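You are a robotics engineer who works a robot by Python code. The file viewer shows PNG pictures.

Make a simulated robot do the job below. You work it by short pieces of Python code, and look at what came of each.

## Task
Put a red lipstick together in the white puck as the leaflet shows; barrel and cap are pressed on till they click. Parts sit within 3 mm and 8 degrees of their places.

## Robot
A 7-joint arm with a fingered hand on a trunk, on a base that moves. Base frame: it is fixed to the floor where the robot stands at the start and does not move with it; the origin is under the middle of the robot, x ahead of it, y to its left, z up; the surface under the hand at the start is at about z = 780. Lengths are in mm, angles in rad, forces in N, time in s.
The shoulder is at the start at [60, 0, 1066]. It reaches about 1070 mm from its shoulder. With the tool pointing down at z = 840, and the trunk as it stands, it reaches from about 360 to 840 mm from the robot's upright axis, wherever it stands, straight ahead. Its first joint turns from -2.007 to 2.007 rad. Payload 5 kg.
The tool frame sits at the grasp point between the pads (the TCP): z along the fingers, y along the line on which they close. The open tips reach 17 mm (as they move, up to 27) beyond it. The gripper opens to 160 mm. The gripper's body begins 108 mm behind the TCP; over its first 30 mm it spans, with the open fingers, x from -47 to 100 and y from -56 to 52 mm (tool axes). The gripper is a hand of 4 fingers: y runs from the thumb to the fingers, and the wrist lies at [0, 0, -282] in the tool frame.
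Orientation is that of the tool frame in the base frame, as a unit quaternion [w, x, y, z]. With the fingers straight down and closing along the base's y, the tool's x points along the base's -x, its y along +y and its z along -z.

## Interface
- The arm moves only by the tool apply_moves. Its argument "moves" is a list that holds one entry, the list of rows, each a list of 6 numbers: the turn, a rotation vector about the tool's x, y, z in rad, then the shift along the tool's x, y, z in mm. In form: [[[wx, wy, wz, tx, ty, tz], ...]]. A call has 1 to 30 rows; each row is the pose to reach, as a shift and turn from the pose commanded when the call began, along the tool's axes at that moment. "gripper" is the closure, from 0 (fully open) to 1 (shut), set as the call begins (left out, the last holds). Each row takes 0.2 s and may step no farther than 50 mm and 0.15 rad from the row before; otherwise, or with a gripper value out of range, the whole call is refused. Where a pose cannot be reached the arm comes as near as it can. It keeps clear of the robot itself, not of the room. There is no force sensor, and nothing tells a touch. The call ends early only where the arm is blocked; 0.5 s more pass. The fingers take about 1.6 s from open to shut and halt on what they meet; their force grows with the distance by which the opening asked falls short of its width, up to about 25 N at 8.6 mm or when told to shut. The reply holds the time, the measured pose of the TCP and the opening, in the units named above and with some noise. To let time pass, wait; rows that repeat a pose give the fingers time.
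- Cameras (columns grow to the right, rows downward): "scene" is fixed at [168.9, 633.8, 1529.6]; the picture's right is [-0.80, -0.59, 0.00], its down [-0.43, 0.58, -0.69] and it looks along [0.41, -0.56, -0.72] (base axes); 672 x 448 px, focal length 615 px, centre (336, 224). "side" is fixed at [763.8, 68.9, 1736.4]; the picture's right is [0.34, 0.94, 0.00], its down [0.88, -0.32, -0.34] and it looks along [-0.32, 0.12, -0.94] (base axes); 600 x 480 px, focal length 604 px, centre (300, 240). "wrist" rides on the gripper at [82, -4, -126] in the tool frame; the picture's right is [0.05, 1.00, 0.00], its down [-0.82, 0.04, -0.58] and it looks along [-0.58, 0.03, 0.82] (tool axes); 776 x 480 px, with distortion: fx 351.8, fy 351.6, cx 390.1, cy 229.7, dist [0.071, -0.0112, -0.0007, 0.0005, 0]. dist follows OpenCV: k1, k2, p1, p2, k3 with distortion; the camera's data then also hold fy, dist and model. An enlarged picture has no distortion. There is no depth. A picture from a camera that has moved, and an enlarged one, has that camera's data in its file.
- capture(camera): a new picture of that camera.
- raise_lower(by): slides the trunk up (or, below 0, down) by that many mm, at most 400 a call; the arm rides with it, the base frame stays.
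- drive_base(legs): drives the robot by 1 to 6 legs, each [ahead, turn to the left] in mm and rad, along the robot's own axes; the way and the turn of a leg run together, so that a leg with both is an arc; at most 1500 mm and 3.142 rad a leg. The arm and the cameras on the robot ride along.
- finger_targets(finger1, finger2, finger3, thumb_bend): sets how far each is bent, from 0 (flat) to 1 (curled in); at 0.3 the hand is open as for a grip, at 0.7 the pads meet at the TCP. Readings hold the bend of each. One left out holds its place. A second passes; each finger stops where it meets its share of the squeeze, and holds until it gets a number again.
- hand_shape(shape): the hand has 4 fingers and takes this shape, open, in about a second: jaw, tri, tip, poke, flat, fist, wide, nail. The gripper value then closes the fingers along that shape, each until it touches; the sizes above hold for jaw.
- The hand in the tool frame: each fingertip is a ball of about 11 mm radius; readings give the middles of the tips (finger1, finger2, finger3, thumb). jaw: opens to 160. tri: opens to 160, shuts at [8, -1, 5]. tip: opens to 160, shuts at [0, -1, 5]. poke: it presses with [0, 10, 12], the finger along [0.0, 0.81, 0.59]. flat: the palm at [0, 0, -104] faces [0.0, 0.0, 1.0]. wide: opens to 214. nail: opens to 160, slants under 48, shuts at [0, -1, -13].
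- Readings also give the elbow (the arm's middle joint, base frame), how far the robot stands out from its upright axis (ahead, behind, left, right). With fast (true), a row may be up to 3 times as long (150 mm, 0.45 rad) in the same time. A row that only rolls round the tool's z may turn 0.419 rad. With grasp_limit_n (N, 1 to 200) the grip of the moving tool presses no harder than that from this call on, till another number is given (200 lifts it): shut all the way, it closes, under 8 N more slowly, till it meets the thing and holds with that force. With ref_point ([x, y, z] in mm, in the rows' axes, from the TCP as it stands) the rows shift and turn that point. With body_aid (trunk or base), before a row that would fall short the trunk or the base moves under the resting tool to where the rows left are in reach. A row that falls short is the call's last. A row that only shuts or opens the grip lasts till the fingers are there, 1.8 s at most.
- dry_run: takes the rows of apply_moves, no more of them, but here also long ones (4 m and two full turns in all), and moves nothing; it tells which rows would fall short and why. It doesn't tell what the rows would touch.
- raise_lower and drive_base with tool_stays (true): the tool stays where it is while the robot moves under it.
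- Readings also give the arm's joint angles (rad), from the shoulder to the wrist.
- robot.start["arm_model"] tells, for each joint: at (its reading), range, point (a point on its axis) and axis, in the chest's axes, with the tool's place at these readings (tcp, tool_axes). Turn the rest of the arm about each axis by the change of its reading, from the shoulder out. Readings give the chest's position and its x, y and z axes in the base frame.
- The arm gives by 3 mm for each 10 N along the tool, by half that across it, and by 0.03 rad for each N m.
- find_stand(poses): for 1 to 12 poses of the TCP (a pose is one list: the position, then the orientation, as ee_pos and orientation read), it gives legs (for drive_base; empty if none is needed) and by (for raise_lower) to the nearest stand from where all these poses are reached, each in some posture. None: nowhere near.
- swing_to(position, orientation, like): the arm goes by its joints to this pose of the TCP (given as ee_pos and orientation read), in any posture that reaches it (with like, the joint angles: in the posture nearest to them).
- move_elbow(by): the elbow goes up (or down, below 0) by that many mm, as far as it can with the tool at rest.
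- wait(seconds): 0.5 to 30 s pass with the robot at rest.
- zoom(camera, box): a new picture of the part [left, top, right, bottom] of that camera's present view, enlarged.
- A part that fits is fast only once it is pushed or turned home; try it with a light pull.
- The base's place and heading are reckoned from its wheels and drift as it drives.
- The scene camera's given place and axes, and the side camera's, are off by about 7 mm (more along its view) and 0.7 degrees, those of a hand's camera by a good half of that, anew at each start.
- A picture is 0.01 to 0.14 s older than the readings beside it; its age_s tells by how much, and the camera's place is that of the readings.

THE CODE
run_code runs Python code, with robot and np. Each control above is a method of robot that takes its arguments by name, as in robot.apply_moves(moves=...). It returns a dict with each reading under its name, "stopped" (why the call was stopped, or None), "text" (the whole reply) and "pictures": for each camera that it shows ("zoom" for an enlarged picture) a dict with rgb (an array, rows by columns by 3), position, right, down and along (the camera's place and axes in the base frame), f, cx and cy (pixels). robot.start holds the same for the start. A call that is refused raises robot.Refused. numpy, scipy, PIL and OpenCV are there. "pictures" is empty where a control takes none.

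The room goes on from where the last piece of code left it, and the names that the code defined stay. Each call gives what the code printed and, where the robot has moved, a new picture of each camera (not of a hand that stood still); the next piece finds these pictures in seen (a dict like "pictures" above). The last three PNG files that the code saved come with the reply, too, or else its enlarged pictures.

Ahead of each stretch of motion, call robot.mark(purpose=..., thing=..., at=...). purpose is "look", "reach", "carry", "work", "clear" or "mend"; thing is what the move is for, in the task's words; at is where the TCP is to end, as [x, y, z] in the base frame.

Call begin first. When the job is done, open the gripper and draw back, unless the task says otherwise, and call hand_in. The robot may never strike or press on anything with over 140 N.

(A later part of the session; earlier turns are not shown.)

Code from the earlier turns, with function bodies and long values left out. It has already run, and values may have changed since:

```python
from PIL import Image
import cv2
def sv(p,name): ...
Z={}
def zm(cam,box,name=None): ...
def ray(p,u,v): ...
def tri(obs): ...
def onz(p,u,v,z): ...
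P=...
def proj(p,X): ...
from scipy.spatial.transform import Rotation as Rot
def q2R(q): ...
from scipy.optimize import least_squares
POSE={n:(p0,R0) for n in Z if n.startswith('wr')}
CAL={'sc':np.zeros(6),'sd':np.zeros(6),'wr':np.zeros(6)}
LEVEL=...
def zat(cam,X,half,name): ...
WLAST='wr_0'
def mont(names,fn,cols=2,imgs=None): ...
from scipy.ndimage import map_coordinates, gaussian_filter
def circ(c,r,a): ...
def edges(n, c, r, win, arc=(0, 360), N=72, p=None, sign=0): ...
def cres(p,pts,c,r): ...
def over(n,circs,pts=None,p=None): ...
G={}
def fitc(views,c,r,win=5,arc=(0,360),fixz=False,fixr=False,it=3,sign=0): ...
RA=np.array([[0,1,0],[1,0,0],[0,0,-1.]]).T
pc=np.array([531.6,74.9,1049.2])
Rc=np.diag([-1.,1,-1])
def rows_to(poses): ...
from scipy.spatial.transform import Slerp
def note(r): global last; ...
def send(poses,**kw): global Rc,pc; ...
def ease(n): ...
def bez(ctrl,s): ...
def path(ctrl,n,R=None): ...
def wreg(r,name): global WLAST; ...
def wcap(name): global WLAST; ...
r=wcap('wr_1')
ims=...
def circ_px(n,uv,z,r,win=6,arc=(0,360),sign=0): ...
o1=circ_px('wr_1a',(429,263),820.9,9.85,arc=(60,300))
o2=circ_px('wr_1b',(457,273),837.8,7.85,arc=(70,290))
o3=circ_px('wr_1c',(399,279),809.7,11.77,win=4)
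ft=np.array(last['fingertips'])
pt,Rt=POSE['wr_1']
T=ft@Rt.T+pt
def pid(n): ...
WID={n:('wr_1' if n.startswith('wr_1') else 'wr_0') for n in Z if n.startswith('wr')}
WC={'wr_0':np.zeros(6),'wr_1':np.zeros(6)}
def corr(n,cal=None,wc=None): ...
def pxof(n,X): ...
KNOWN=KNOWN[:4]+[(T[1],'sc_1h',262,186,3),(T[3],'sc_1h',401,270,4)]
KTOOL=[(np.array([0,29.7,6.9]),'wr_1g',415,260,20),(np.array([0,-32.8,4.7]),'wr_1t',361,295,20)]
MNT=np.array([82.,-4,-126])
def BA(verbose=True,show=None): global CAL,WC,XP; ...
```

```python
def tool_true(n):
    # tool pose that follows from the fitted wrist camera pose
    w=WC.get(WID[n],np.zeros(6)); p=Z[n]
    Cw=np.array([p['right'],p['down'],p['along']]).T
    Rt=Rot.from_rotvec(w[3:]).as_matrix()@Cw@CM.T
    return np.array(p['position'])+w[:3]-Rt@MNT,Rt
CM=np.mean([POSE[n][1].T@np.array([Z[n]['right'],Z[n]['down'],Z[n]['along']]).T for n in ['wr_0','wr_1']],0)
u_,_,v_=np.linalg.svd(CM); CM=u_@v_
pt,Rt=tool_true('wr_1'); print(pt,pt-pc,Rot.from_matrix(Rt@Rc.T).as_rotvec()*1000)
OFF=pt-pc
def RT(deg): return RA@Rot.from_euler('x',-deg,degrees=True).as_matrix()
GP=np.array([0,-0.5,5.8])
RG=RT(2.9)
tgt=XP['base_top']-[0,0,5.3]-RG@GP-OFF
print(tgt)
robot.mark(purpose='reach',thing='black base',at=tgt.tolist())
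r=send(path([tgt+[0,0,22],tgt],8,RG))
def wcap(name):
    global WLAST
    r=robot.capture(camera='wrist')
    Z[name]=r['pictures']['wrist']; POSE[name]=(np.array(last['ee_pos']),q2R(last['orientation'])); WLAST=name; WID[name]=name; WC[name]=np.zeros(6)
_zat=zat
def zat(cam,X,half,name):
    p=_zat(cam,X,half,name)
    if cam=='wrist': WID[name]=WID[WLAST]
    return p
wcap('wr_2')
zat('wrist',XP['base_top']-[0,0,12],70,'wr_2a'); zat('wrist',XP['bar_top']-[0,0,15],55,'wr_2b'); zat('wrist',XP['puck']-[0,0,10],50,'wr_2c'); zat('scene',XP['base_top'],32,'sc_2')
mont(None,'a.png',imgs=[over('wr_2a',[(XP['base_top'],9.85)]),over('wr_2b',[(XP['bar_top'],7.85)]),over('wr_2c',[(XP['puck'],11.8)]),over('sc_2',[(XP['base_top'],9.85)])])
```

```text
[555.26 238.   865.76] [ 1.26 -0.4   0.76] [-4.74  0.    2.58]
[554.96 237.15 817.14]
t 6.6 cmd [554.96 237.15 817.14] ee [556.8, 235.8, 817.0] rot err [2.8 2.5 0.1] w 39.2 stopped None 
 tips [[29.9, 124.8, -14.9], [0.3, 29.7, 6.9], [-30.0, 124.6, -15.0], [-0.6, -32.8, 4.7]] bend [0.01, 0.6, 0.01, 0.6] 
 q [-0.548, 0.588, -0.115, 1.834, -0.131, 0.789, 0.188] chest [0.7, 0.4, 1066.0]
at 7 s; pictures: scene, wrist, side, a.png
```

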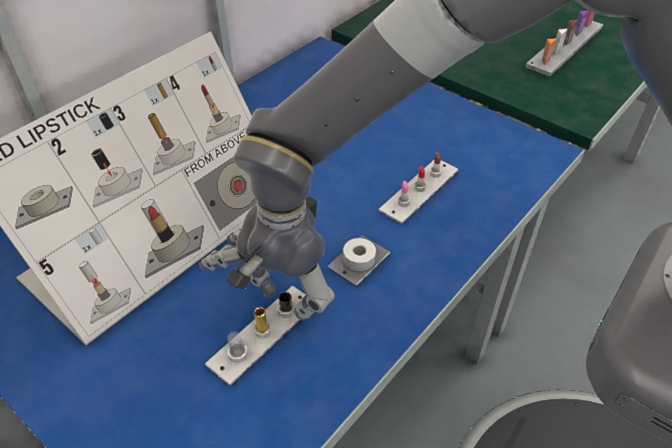

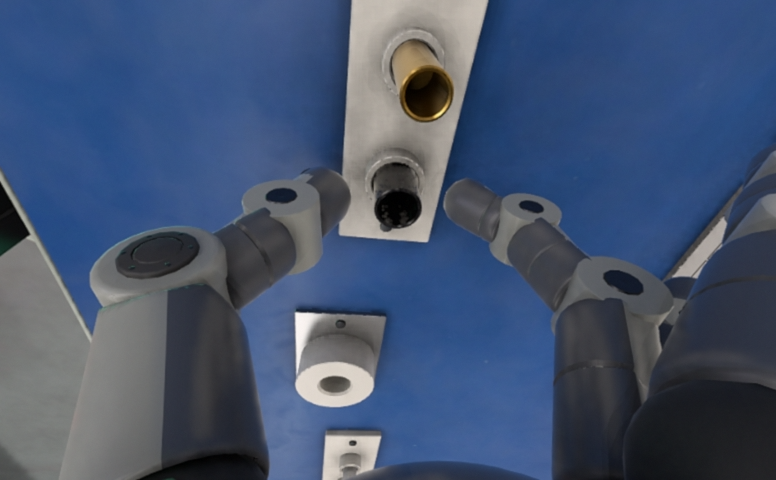

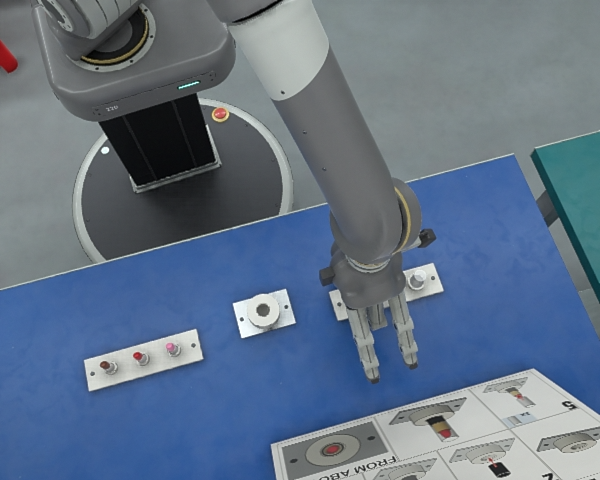

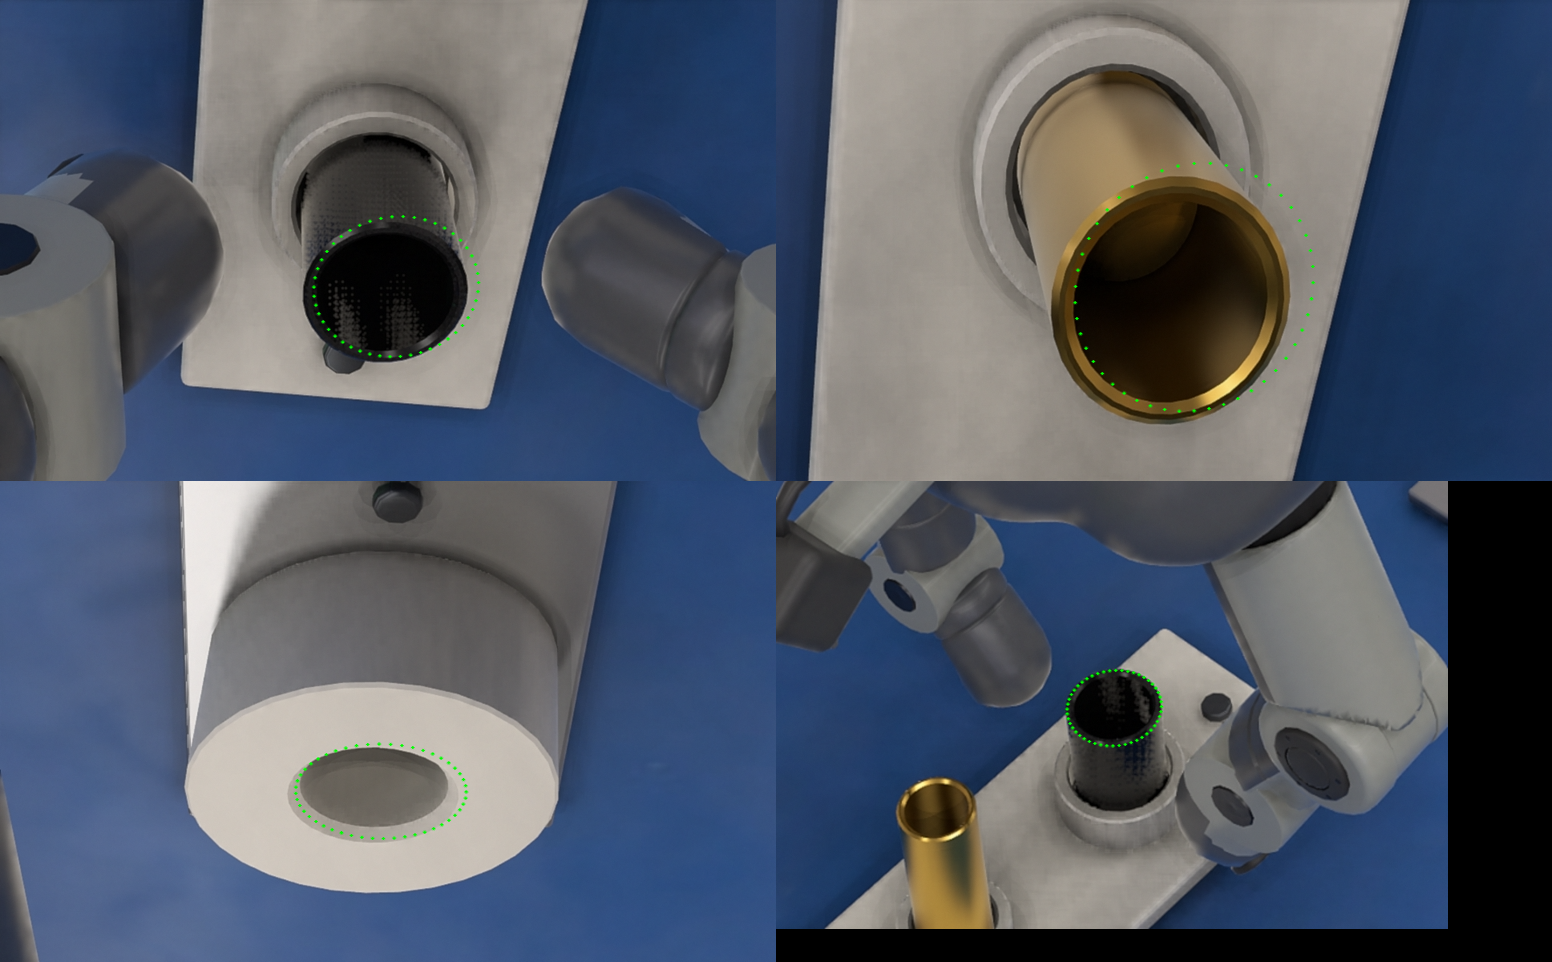

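```python
o1=circ_px('wr_2a',(385,292),817.4,9.85,arc=(60,300))
o2=circ_px('wr_2b',(394,299),834.3,7.85,arc=(70,290))
o3=circ_px('wr_2c',(373,313),806.3,11.77,win=4)
P['base_top'].append(o1[0]);P['bar_top'].append(o2[0]);P['puck'].append(o3[0])
P['p_s1'].append(('wr_2c',397,17)); P['r_c1'].append(('wr_2a',489,410)); P['r_c2'].append(('wr_2a',181,385))
zat('wrist',XP['l_s1'],35,'wr_2d')
import inspect
SIGP,SIGR=0.7,0.002
def BA(verbose=True,show=None):
    global CAL,XP,WC
    names=list(P); X0=np.array([tri([(corr(n),u,v) for n,u,v in P[k]])[0] for k in names]); wn=list(WC); o=18+6*len(wn)
    def res(x):
        cal={'sc':x[:6],'sd':x[6:12],'wr':x[12:18]}; wc=dict(zip(wn,x[18:o].reshape(-1,6))); X=x[o:].reshape(-1,3); r=[]
        C={}
        def cc(n):
            if n not in C: C[n]=corr(n,cal,wc)
            return C[n]
        for k,Xk in zip(names,X):
            for n,u,v in P[k]: r+=list((proj(cc(n),Xk)[0]-[u,v])/(2.5 if k.startswith('lf') else 2.0 if '_c' in k else 1.0))
        for Xk,n,u,v,sg in KNOWN: r+=list((proj(cc(n),Xk)[0]-[u,v])/sg)
        for Xk,n,u,v,sg in KTOOL:
            Rt=POSE[n][1]; Xw=np.array(Z[n]['position'])+Rt@(Xk-MNT)
            r+=list((proj(corr(n,cal,{'x':0}),Xw)[0]-[u,v])/sg)
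        for g in LEVEL:
            z=np.array([X[names.index(k),2] for k in g]); r+=list((z-z.mean())/0.3)
        for c,sp,sr in [('sc',6,0.009),('sd',6,0.009),('wr',3.5,0.006)]:
            r+=list(cal[c][:3]/sp)+list(cal[c][3:]/sr)
        for w in wc.values(): r+=list(w[:3]/SIGP)+list(w[3:]/SIGR)
        return np.array(r)
    x0=np.r_[CAL['sc'],CAL['sd'],CAL['wr'],np.concatenate([WC[k] for k in wn]),X0.ravel()]
    so=least_squares(res,x0,x_scale='jac'); x=so.x
    CAL={'sc':x[:6],'sd':x[6:12],'wr':x[12:18]}; WC=dict(zip(wn,x[18:o].reshape(-1,6))); XP=dict(zip(names,x[o:].reshape(-1,3)))
    sd=np.sqrt(np.diag(np.linalg.inv(so.jac.T@so.jac)))
    if verbose:
        print('cost',2*so.cost,len(so.fun)-len(x))
        for i,c in enumerate(CAL): print(c,CAL[c][:3],np.degrees(CAL[c][3:]),sd[6*i:6*i+3],np.degrees(sd[6*i+3:6*i+6]))
        for k in WC: print(k,WC[k][:3],WC[k][3:]*1000)
        for i,k in enumerate(names):
            if show is None or k in show: print(k,XP[k],sd[o+3*i:o+3+3*i],[np.round(np.linalg.norm(proj(corr(n),XP[k])[0]-[u,v]),1).item() for n,u,v in P[k]])
        for Xk,n,u,v,sg in KTOOL: print(n,proj(corr(n,CAL,{'x':0}),np.array(Z[n]['position'])+POSE[n][1]@(Xk-MNT))[0]-[u,v],end='; ')
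        print()
BA(show=['base_top','bar_top','cap_top','puck','r_s1','r_c1'])
for n in ['wr_0','wr_1','wr_2']:
    pt,Rt=tool_true(n); p=Z[n]; print(n,pt,'ee',POSE[n][0],'mount',POSE[n][1].T@(p['position']-POSE[n][0]))
print('off',pt-pc,Rot.from_matrix(Rt@Rc.T).as_rotvec()*1000)
print('grip point',pt+Rt@GP,'base',XP['base_top'])
print('tips',np.array([[0,29.7,6.9],[0,-32.8,4.7]])@Rt.T+pt)
zm('scene',[245,262,345,330],'sc_2h'); print(proj(corr('sc_2h'),np.array([[0,29.7,6.9],[0,-32.8,4.7]])@Rt.T+pt),Z['sc_2h']['f'])
```

```text
wr_2a centre [554.8  235.92 817.4 ] r 9.88 res 0.016 [72] (np.float64(385.1), np.float64(294.5))
wr_2b centre [557.97 286.21 834.3 ] r 7.83 res 0.083 [72] (np.float64(390.5), np.float64(296.8))
wr_2c centre [524.29  87.69 806.3 ] r 11.86 res 0.036 [72] (np.float64(373.1), np.float64(315.2))
cost 61.52318949646639 129
sc [ 2.8   0.31 10.14] [ 0.09 -0.24 -0.44] [2.96 2.36 2.56] [0.12 0.19 0.2 ]
sd [-5.82  1.17 -3.38] [-0.18  0.31  0.08] [3.59 3.14 2.55] [0.19 0.22 0.2 ]
wr [-4.43 -3.28  1.43] [ 0.25 -0.46 -0.48] [0.76 0.71 1.14] [0.12 0.12 0.2 ]
wr_0 [-0.35  0.12  0.02] [ 0.33  1.05 -1.17]
wr_1 [-0.75 -0.58  0.1 ] [-1.72 -0.39  4.15]
wr_2 [ 1.    0.11 -0.09] [-0.12  0.68 -1.71]
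base_top [555.59 236.75 818.11] [0.6  0.66 1.14] [0.9, 0.7, 0.6, 0.8, 1.9]
bar_top [559.16 286.57 834.86] [0.66 0.68 1.15] [0.6, 0.4, 0.7, 0.6, 1.1]
cap_top [562.67 336.29 829.42] [0.76 0.75 1.16] [0.3, 0.3]
r_s1 [553.52 206.71 788.06] [0.61 0.68 1.23] [0.2, 0.5, 0.4, 0.2]
puck [525.01  88.85 806.99] [0.71 0.75 1.14] [0.6, 0.4, 0.1, 0.6, 0.2]
r_c1 [577.6  195.19 785.94] [0.63 0.71 1.25] [1.1, 2.0, 1.3, 0.6, 2.0]
wr_1g [-18.51   1.69]; wr_1t [-7.18 -1.74]; 
wr_0 [ 531.74   74.73 1049.  ] ee [ 531.2   75.2 1049.3] mount [  81.1    -4.75 -125.69]
wr_1 [554.6  237.7  865.83] ee [555.2 237.9 865.7] mount [  82.47   -4.02 -125.96]
wr_2 [555.61 236.08 816.18] ee [556.8 235.8 817. ] mount [  82.45   -5.98 -125.2 ]
off [ 0.64 -1.07 -0.96] [ 0.68  3.69 -1.32]
grip point [555.38 236.08 810.36] base [555.59 236.75 818.11]
tips [[585.6  236.04 810.68]
 [523.07 236.13 809.94]]
[[172.89 188.08]
 [390.44 322.45]] 4054.6
at 7 s; pictures: sc_2h.png
```

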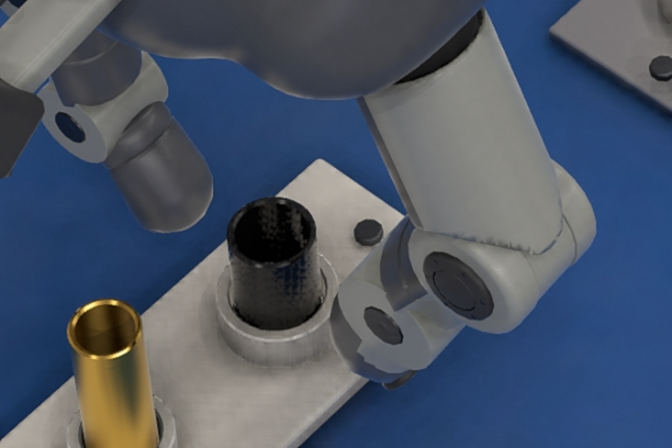

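```python
ftl=np.array([[30,124.7,-14.9],[-30,124.7,-14.9],[0,29.7,6.9]])
Tw=ftl@Rt.T+pt
zm('side',[335,290,445,390],'sd_2h')
im=np.ascontiguousarray(Z['sd_2h']['rgb']).copy()
for X in Tw:
    u,v=proj(corr('sd_2h'),X)[0]; print(u,v); cv2.circle(im,(int(u),int(v)),int(11*Z['sd_2h']['f']/np.linalg.norm(X-Z['sd_2h']['position'])),(0,255,0),1); cv2.circle(im,(int(u),int(v)),1,(255,0,0),-1)
Image.fromarray(im).resize((1200,960),Image.LANCZOS).save('sd_2h.png')
```

```text
395.045489763006 341.7663265450848
213.54455422257405 409.71465382499593
180.74406053418954 112.24783096669142
at 7 s; pictures: sd_2h.png
```

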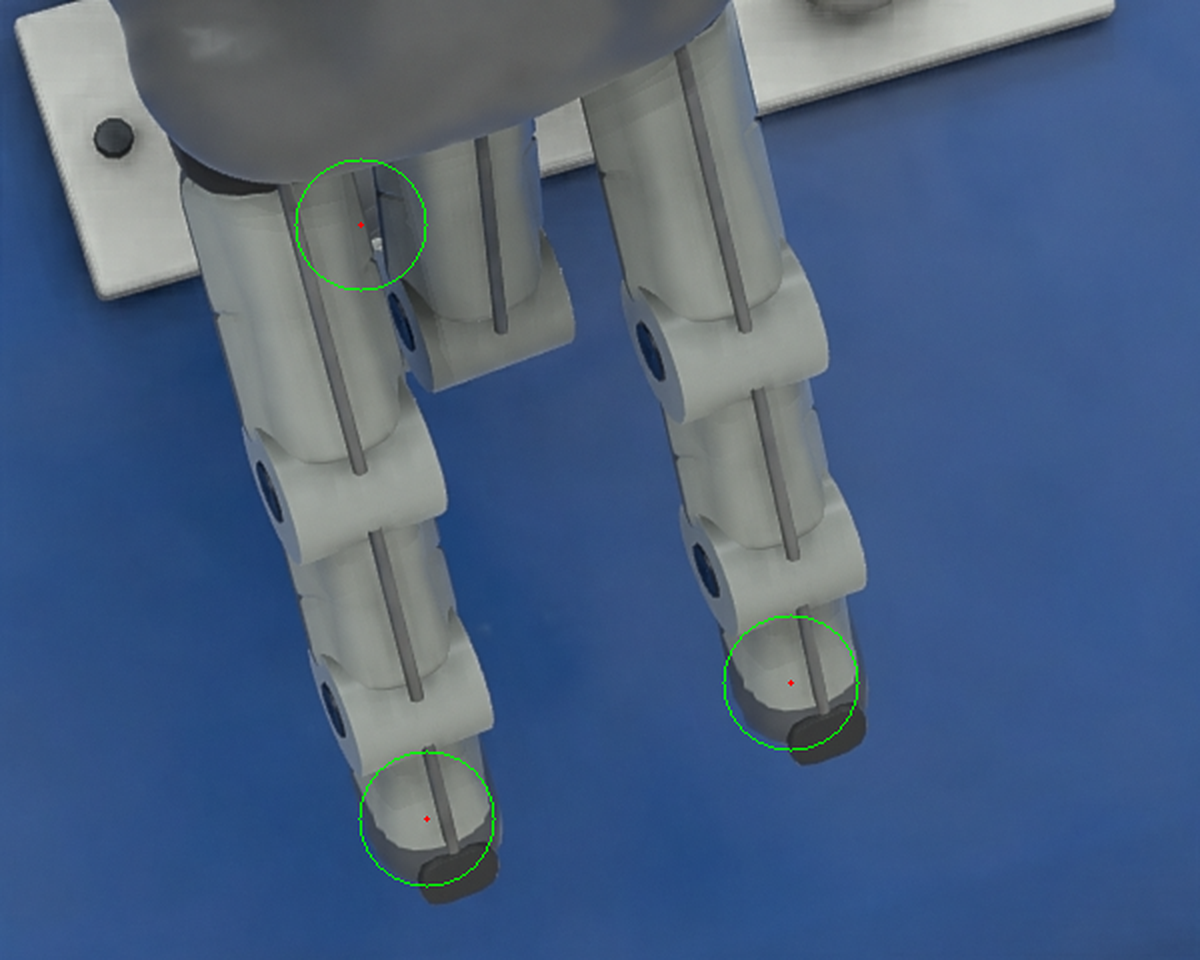

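```python
tgt=pc+[0.2,0.3,1.5]
robot.mark(purpose='reach',thing='black base',at=tgt.tolist())
r=send([(tgt,Rc)]*5,gripper=1.0,grasp_limit_n=10)
wcap('wr_3')
zat('wrist',XP['base_top']-[0,0,12],60,'wr_3a');zat('scene',XP['base_top'],28,'sc_3')
mont(None,'a.png',imgs=[over('wr_3a',[(XP['base_top'],9.85)]),over('sc_3',[(XP['base_top'],9.85)])])
```

```text
t 8.1 cmd [555.16 237.45 818.64] ee [555.7, 237.2, 818.2] rot err [2.8 2.5 0.1] w 15.6 stopped None 
 tips [[29.9, 120.0, -11.3], [-0.4, 15.7, 6.2], [-29.9, 120.4, -11.0], [-0.1, -20.9, 3.6]] bend [0.06, 0.67, 0.06, 0.65] 
 q [-0.548, 0.585, -0.115, 1.833, -0.133, 0.792, 0.188] chest [0.8, 0.5, 1066.0]
at 8 s; pictures: scene, wrist, side, a.png
```

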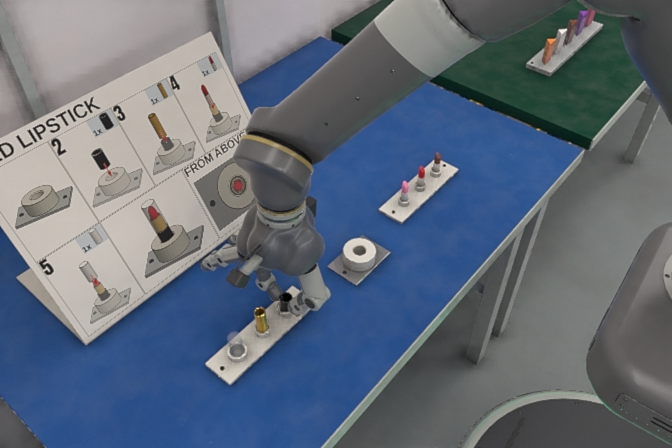

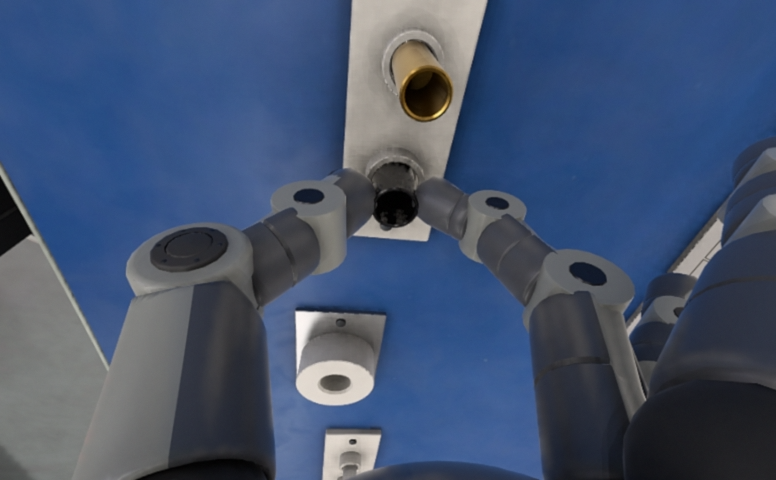

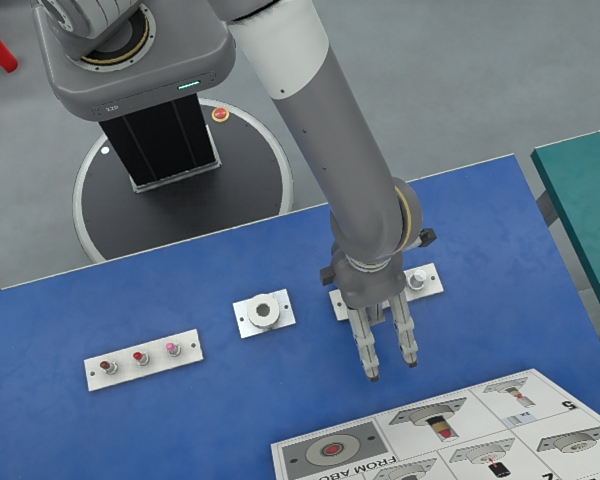

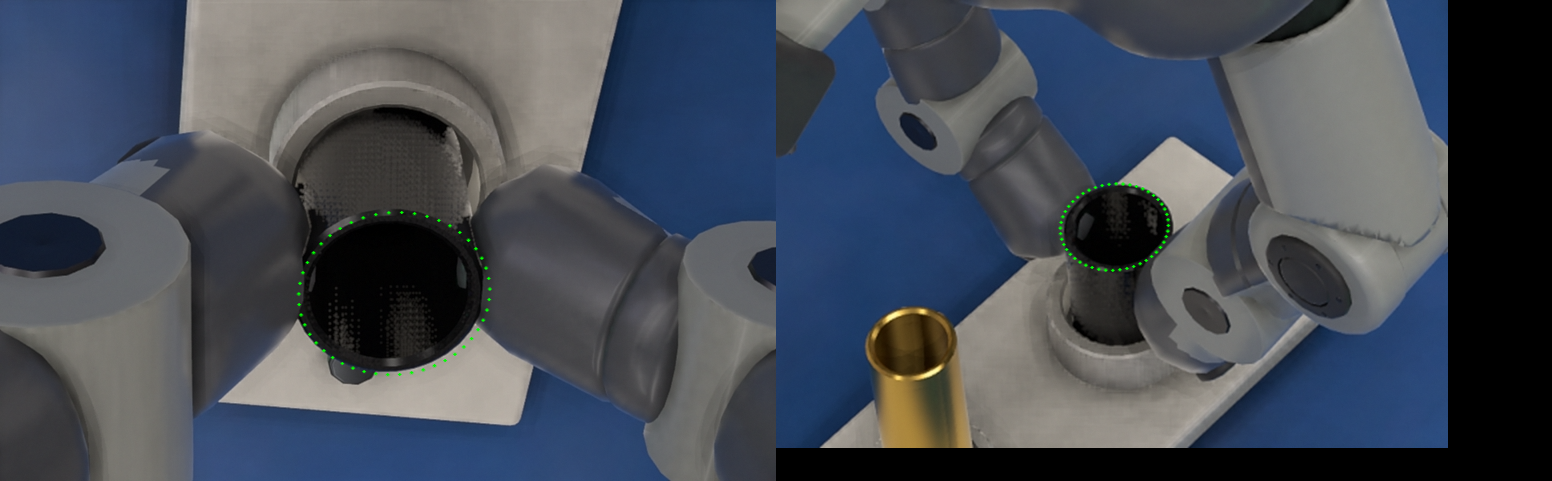

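```python
def poly(pts,n,rnd=0.35):
    # smooth path through corner points (corners rounded), eased in time
    pts=[pc.copy()]+[np.array(p,float) for p in pts]
    S=[pts[0]]
    for a,b,c in zip(pts[:-2],pts[1:-1],pts[2:]):
        d=min(np.linalg.norm(a-b),np.linalg.norm(c-b))*rnd
        p1=b+(a-b)/np.linalg.norm(a-b)*d; p2=b+(c-b)/np.linalg.norm(c-b)*d
        S+=[bez([p1,b,p2],s) for s in np.linspace(0,1,15)]
    S.append(pts[-1]); S=np.array(S)
    L=np.r_[0,np.cumsum(np.linalg.norm(np.diff(S,axis=0),axis=1))]
    t=np.arange(1,n+1)/n; s=(10*t**3-15*t**4+6*t**5)*L[-1]
    return [np.array([np.interp(x,L,S[:,k]) for k in range(3)]) for x in s]
def withR(ps,R=None,s0=0.0,s1=1.0):
    R=Rc if R is None else R
    sl=Slerp([0,1],Rot.from_matrix([Rc,R])); n=len(ps)
    return [(p,sl(0.5-0.5*np.cos(np.pi*np.clip(((i+1)/n-s0)/(s1-s0),0,1))).as_matrix()) for i,p in enumerate(ps)]
PG_base=pc.copy()
tgt=pc+[-29.9,-147.9,27.2]
ps=poly([pc+[0,0,42],[tgt[0],tgt[1],pc[2]+46],tgt],17,rnd=0.5)
print(np.array(ps))
robot.mark(purpose='carry',thing='black base',at=tgt.tolist())
r=send(withR(ps))
wcap('wr_4')
zat('wrist',XP['puck']+[0,0,8],80,'wr_4a');zat('scene',XP['puck']+[0,0,10],34,'sc_4');zat('wrist',XP['puck']+[0,0,5],45,'wr_4b');zat('side',XP['puck']+[0,0,10],40,'sd_4')
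mont(None,'a.png',imgs=[over('wr_4a',[(XP['puck'],11.8),(XP['puck']-[0,0,.5],25.9)]),over('sc_4',[(XP['puck'],11.8)]),Z['wr_4b']['rgb'],Z['sd_4']['rgb']])
```

```text
[[555.16 237.45 819.01]
 [555.16 237.45 821.35]
 [555.16 237.45 826.94]
 [555.16 237.45 836.4 ]
 [554.85 235.89 849.6 ]
 [552.43 223.91 860.23]
 [548.55 204.71 861.53]
 [544.3  183.7  862.09]
 [539.93 162.09 862.68]
 [535.68 141.08 863.25]
 [531.78 121.79 863.77]
 [528.43 105.23 864.22]
 [525.85  92.44 862.73]
 [525.26  89.55 854.14]
 [525.26  89.55 848.55]
 [525.26  89.55 846.21]
 [525.26  89.55 845.84]]
t 12.0 cmd [525.26  89.55 845.84] ee [526.1, 90.5, 845.9] rot err [-2.8  2.5 -0.1] w 14.5 stopped None 
 tips [[30.6, 99.3, 3.1], [-0.4, 15.7, 6.2], [-30.8, 98.9, 3.4], [-0.1, -20.9, 3.6]] bend [0.23, 0.67, 0.23, 0.66] 
 q [-0.328, 0.393, -0.15, 2.073, -0.113, 0.735, -0.061] chest [0.8, 0.4, 1066.0]
at 12 s; pictures: scene, wrist, side, a.png
```

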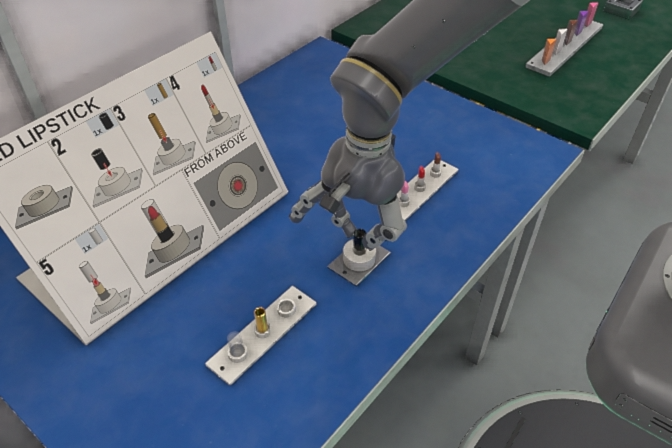

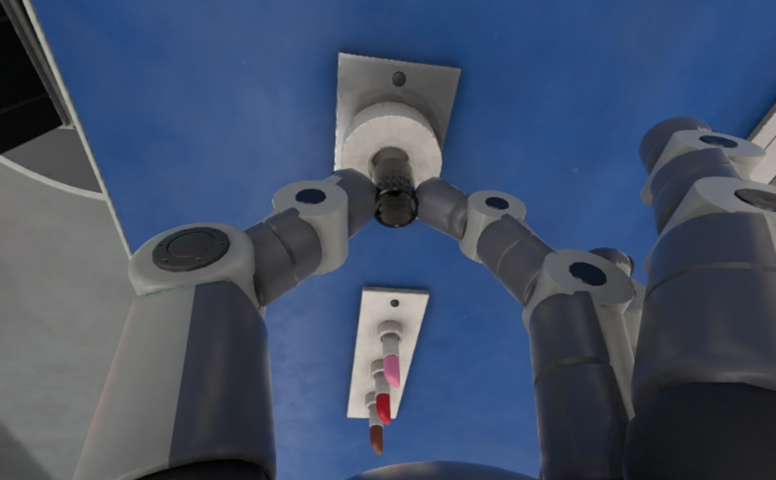

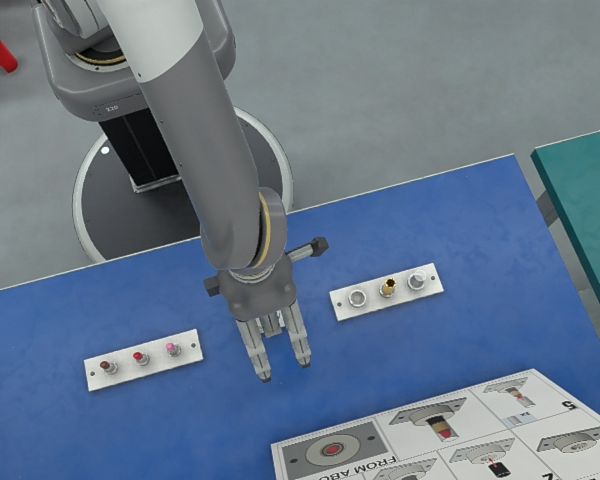

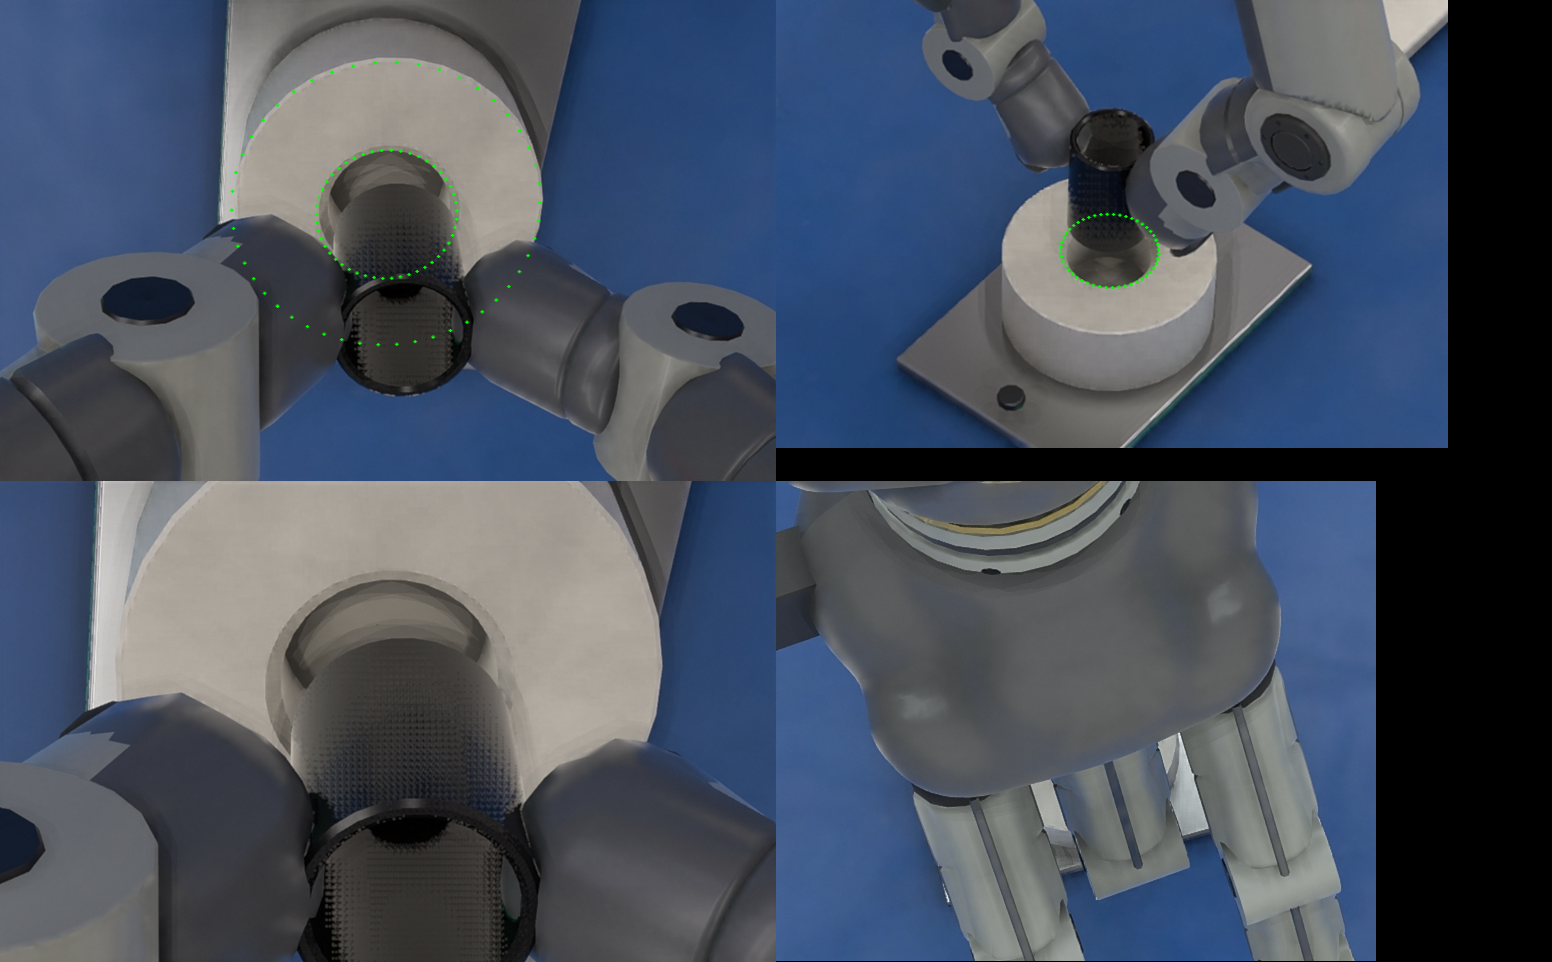

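```python
V=['sc_pk','sd_pk','wr_pk','wr_1c','wr_2c']
o=fitc(V,XP['puck'],11.8,win=3);print('chamfer',o); G['cham']=o[:2]
o=fitc(['sc_pk','sd_pk','wr_pk'],XP['puck']-[0,0,1.6],10.35,win=3,arc=(90,270));print('bore',o); G['bore']=o[:2]
o=fitc(V,XP['puck']-[0,0,.6],25.9,win=3,arc=(100,260));print('outer',o); G['puck']=o[:2]
zat('wrist',XP['p_s1']+[0,-10,0],50,'wr_4c'); zat('wrist',XP['l_s1']+[0,-10,0],40,'wr_4d'); zat('wrist',XP['puck']+[0,0,38],30,'wr_4e'); zat('scene',XP['puck']+[0,0,16],20,'sc_4b')
mont(['wr_4c','wr_4d','wr_4e','sc_4b'],'a.png')
for n,k in [('wr_4c','p_s1'),('wr_4d','l_s1'),('wr_4c','p_c3'),('wr_4c','p_c4')]: print(n,k,proj(corr(n),XP[k]))
```

```text
chamfer (array([525.  ,  88.84, 807.01]), np.float64(11.806084645347106), 0.04336014975724556, [72, 72, 72, 72, 72])
bore (array([525.05,  88.86, 805.21]), np.float64(10.330892071473638), 0.019344273222126063, [72, 72, 72])
outer (array([524.99,  89.07, 807.09]), np.float64(25.555853491638256), 0.08543593161023288, [72, 72, 72, 72, 72])
wr_4c p_s1 [[394.91 137.68]]
wr_4d l_s1 [[391.58 186.53]]
wr_4c p_c3 [[690.12  92.2 ]]
wr_4c p_c4 [[110.66  18.64]]
at 12 s; pictures: a.png
```

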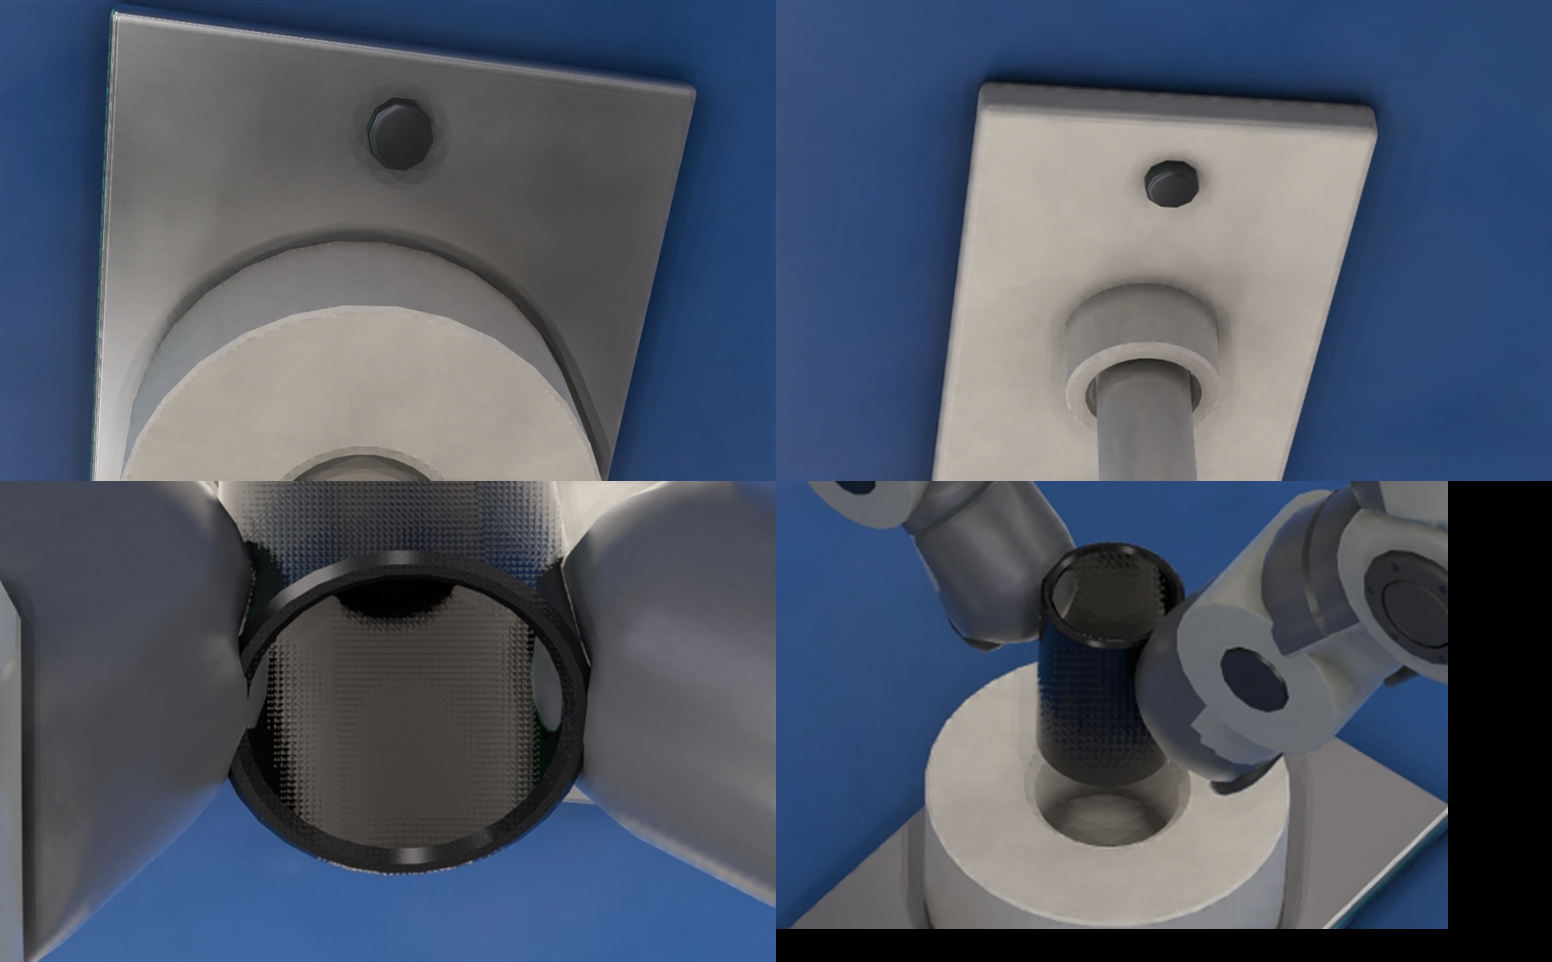

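```python
def basis(ax):
    ax=np.array(ax,float); ax/=np.linalg.norm(ax); e1=np.array([1.,0,0])-ax[0]*ax; e1/=np.linalg.norm(e1); return e1,np.cross(ax,e1),ax
def circ3(c,r,a,ax=(0,0,1)):
    e1,e2,_=basis(ax); return np.array(c)+r*(np.cos(a)[:,None]*e1+np.sin(a)[:,None]*e2)
def rays(p,pts):
    d=((pts[:,0]-p['cx'])/p['f'])[:,None]*np.array(p['right'])+((pts[:,1]-p['cy'])/p['f'])[:,None]*np.array(p['down'])+np.array(p['along'])
    return np.array(p['position']),d
def cres3(p,pts,c,r,ax=(0,0,1)):
    ax=basis(ax)[2]; o,d=rays(p,pts); X=o+d*(((c-o)@ax)/(d@ax))[:,None]
    return np.linalg.norm(X-c,axis=1)-r
def sres(p,pts,c,r,ax):
    ax=basis(ax)[2]; o,d=rays(p,pts); n=np.cross(d,ax); n/=np.linalg.norm(n,axis=1)[:,None]
    return np.abs(n@(c-o))-r
_SM={}
def search(n,q,nr,win,sign=0,thr=0.15):
    if n not in _SM or _SM[n][0] is not Z[n]: _SM[n]=(Z[n],gaussian_filter(np.asarray(Z[n]['rgb']).astype(float),(1.2,1.2,0)))
    img=_SM[n][1]; s=np.arange(-win-2,win+2.01,.25); out=[]
    for qi,ni in zip(q,nr):
        pts=qi+s[:,None]*ni
        if pts.min()<1 or pts[:,0].max()>img.shape[1]-2 or pts[:,1].max()>img.shape[0]-2: continue
        pr=np.stack([map_coordinates(img[...,k],[pts[:,1],pts[:,0]],order=1) for k in range(3)],1)
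        g=np.gradient(gaussian_filter(pr,(2,0)),axis=0)
        m=(np.linalg.norm(g,axis=1) if sign==0 else sign*g.sum(1))[8:-8]
        i=np.argmax(m)
        if 0<i<len(m)-1 and m[i]>thr: out.append(pts[i+8])
    return np.array(out).reshape(-1,2)
def edges3(n,c,r,win,arc,ax=(0,0,1),sign=0,N=40):
    p=corr(n); a0=np.arctan2(p['position'][1]-c[1],p['position'][0]-c[0])
    a=a0+np.radians(np.linspace(arc[0],arc[1],N))
    q=proj(p,circ3(c,r,a,ax)); t=proj(p,circ3(c,r,a+1e-3,ax))-q; t/=np.linalg.norm(t,axis=1)[:,None]
    nr=np.stack([t[:,1],-t[:,0]],1); nr*=np.sign(((q-proj(p,c)[0])*nr).sum(1))[:,None]
    return search(n,q,nr,win,sign)
def sil(p,c,r,ax,side,ts):
    ax=basis(ax)[2]; v=np.array(p['position'])-c; v-=(v@ax)*ax; D=np.linalg.norm(v); v/=D; w=np.cross(ax,v)*side
    k=r/D; return np.array(c)+r*(k*v+np.sqrt(1-k*k)*w)+np.array(ts)[:,None]*ax
def edgesS(n,c,r,win,side,t0,t1,ax,sign=0,N=25):
    p=corr(n); ts=np.linspace(t0,t1,N); q=proj(p,sil(p,c,r,ax,side,ts)); t=q[-1]-q[0]; t/=np.linalg.norm(t)
    nr=np.array([t[1],-t[0]]); nr*=np.sign((q[0]-proj(p,c+t0*basis(ax)[2])[0])@nr)
    return search(n,q,np.tile(nr,(N,1)),win,sign)
def pnp(w,circs,pts,wins=(12,5,3,3)):
    for win in wins:
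        E=[(n,edges3(n,c,r,win,arc,sign=sg),c,r) for n,c,r,arc,sg in circs] if win else []
        def f(x):
            wc={w:x}; out=[cres3(corr(n,CAL,wc),e,c,r)/0.15 for n,e,c,r in E]
            out+=[(proj(corr(n,CAL,wc),XP[k])[0]-[u,v])/s for n,k,u,v,s in pts]
            return np.concatenate(out+[x[:3]/1.0,x[3:]/0.002])
        so=least_squares(f,WC[w],loss='soft_l1',f_scale=1.5,x_scale=[1,1,1,.003,.003,.003]); WC[w]=so.x
    pt,Rt=tool_true(w)
    print('pnp',w,WC[w][:3],WC[w][3:]*1000,'circ res',[(len(e),round(float(np.mean(cres3(corr(n),e,c,r))),3)) for n,e,c,r in E if len(e)],'pts',[np.round(proj(corr(n),XP[k])[0]-[u,v],1).tolist() for n,k,u,v,s in pts])
    print('  tool',pt,'off',pt-pc,'rot',Rot.from_matrix(Rt@Rc.T).as_rotvec()*1000)
    return pt,Rt
def fitcyl(top,r,L,spec,wins=(10,5,3,3),tilt=(0,0),freeL=False,zprior=None,bev=0.0):
    # spec: (view,'top'|'bot'|'sil',range,sign[,side]); top = centre of the top face
    x=np.r_[top,tilt,L]
    def un(x): ax=basis([x[3],x[4],1])[2]; return x[:3],ax,x[:3]-x[5]*ax
    for win in wins:
        t,ax,b=un(x); E=[]
        for s in spec:
            if s[1]=='sil': E.append(edgesS(s[0],t,r,win,s[4],s[2][0],s[2][1],ax,s[3]))
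            else: E.append(edges3(s[0],t if s[1]=='top' else b,r-(s[4] if len(s)>4 else 0),win,s[2],ax,s[3]))
        def parts(x):
            t,ax,b=un(x)
            return [sres(corr(s[0]),e,t,r,ax) if s[1]=='sil' else cres3(corr(s[0]),e,t if s[1]=='top' else b,r-(s[4] if len(s)>4 else 0),ax) for s,e in zip(spec,E)]
        def f(x): return np.concatenate([q/0.1 for q in parts(x)]+[[(x[5]-L)/(2 if freeL else 0.02)],[(x[2]-zprior[0])/zprior[1]] if zprior else [],x[3:5]/0.2])
        so=least_squares(f,x,loss='soft_l1',f_scale=1.0,x_scale=[1,1,1,.03,.03,1]); x=so.x
    t,ax,b=un(x)
    print('cyl top',t,'bottom',b,'tilt deg (x,y)',np.degrees(x[3:5]),'L %.2f'%x[5],[(len(q),round(float(np.median(q)),2)) for q in parts(x) if len(q)])
    ims={}
    for s,e in zip(spec,E):
        n=s[0]
        if n not in ims:
            im=np.ascontiguousarray(Z[n]['rgb']).copy(); p=corr(n); a=np.linspace(0,2*np.pi,48,endpoint=False)
            for X in [circ3(t,r,a,ax),circ3(b,r,a,ax),sil(p,t,r,ax,1,np.linspace(-x[5],0,20)),sil(p,t,r,ax,-1,np.linspace(-x[5],0,20))]:
                for u,v in proj(p,X): cv2.circle(im,(int(u*16),int(v*16)),18,(0,255,0),-1,cv2.LINE_AA,4)
            ims[n]=im
        for u,v in e: cv2.circle(ims[n],(int(u*16),int(v*16)),14,(255,0,255),-1,cv2.LINE_AA,4)
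    mont(None,'fit.png',imgs=list(ims.values()))
    return t,ax,b
CH=G['cham'];BO=G['bore']
pts4=[('wr_4c','p_s1',401,136,1.5),('wr_4d','l_s1',395,182,1.5),('wr_4c','p_c3',696,93,3),('wr_4c','p_c4',113,12,3)]
pnp('wr_4',[],pts4,wins=(0,))
pt,Rt=pnp('wr_4',[('wr_4b',CH[0],CH[1],(-100,70),0)],pts4,wins=(4,3))
t,ax,b=fitcyl([525.1,88.9,845.3],9.86,32.3,[('wr_4e','top',(130,230),1),('wr_4b','bot',(-55,55),1),('wr_4b','sil',(-31,-21),1,1),('wr_4b','sil',(-31,-21),1,-1),('sc_4b','top',(130,250),1),('sc_4b','bot',(-70,30),1),('sc_4b','sil',(-30,-16),1,-1)],freeL=True,wins=(14,8,4,3))
print('offset of bottom from bore',b-CH[0])
```

```text
pnp wr_4 [-0.51  0.01  0.31] [-1.04  0.43  0.67] circ res [] pts [[-0.7, -0.6], [0.1, 0.6], [-0.8, -2.8], [3.7, 4.2]]
  tool [525.75  90.1  846.25] off [0.48 0.55 0.41] rot [-4.86  2.46 -0.13]
pnp wr_4 [-0.38 -0.76  0.65] [1.21 0.87 0.71] circ res [(36, 0.014)] pts [[-1.1, -4.9], [-0.1, -0.6], [-1.2, -7.0], [3.3, -0.3]]
  tool [525.83  89.61 846.39] off [0.56 0.06 0.55] rot [-2.61  2.91 -0.09]
cyl top [525.44  88.37 845.96] bottom [525.07  89.71 815.58] tilt deg (x,y) [ 0.71 -2.52] L 30.41 [(40, 0.01), (28, -0.01), (9, 0.11), (25, 0.06), (40, -0.02), (18, 0.03), (23, -0.07)]
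offset of bottom from bore [0.07 0.87 8.57]
at 12 s; pictures: fit.png
```

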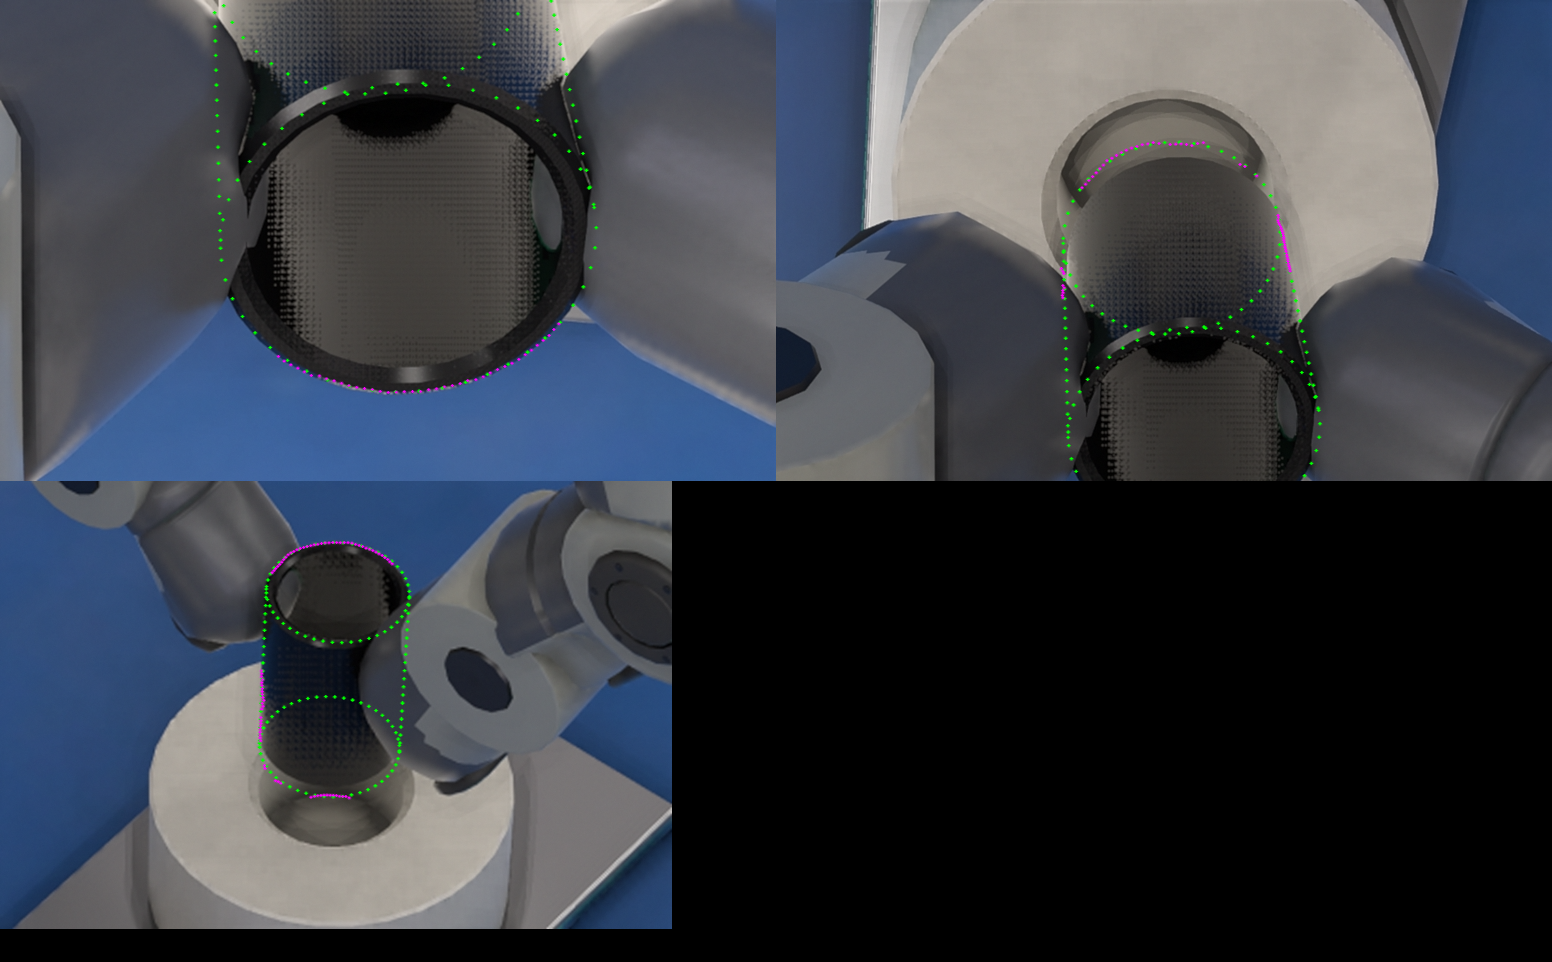

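```python
t,ax,b=fitcyl([525.4,88.4,845.9],9.86,27.0,[('wr_4e','top',(130,230),1),('wr_4b','bot',(-45,45),1),('wr_4b','sil',(-26,-21),1,1),('wr_4b','sil',(-26,-21),1,-1),('sc_4b','top',(130,250),1),('sc_4b','bot',(-70,30),1),('sc_4b','sil',(-26,-14),1,-1)],freeL=True,wins=(7,5,4,3),tilt=(0.01,-0.03))
print('offset of bottom from bore',b-CH[0])
zat('wrist',XP['puck']+[0,3,0],26,'wr_4f'); zat('scene',XP['puck']+[0,0,3],12,'sc_4f'); zat('scene',[555.6,236.7,790],14,'sc_ring'); zat('side',[555.6,236.7,790],14,'sd_ring')
mont(None,'a.png',imgs=[over('wr_4f',[CH,BO,(b,9.86)]),over('sc_4f',[CH,BO,(b,9.86)]),over('sc_ring',[([555.6,236.75,785.8],11)]),over('sd_ring',[([555.6,236.75,785.8],11)])])
```

```text
cyl top [525.49  88.39 845.64] bottom [525.55  88.79 816.93] tilt deg (x,y) [-0.12 -0.79] L 28.72 [(36, 0.02), (35, 0.01), (11, -0.17), (25, -0.11), (40, -0.04), (40, 0.02), (25, 0.01)]
offset of bottom from bore [ 0.54 -0.05  9.92]
at 12 s; pictures: fit.png, a.png
```

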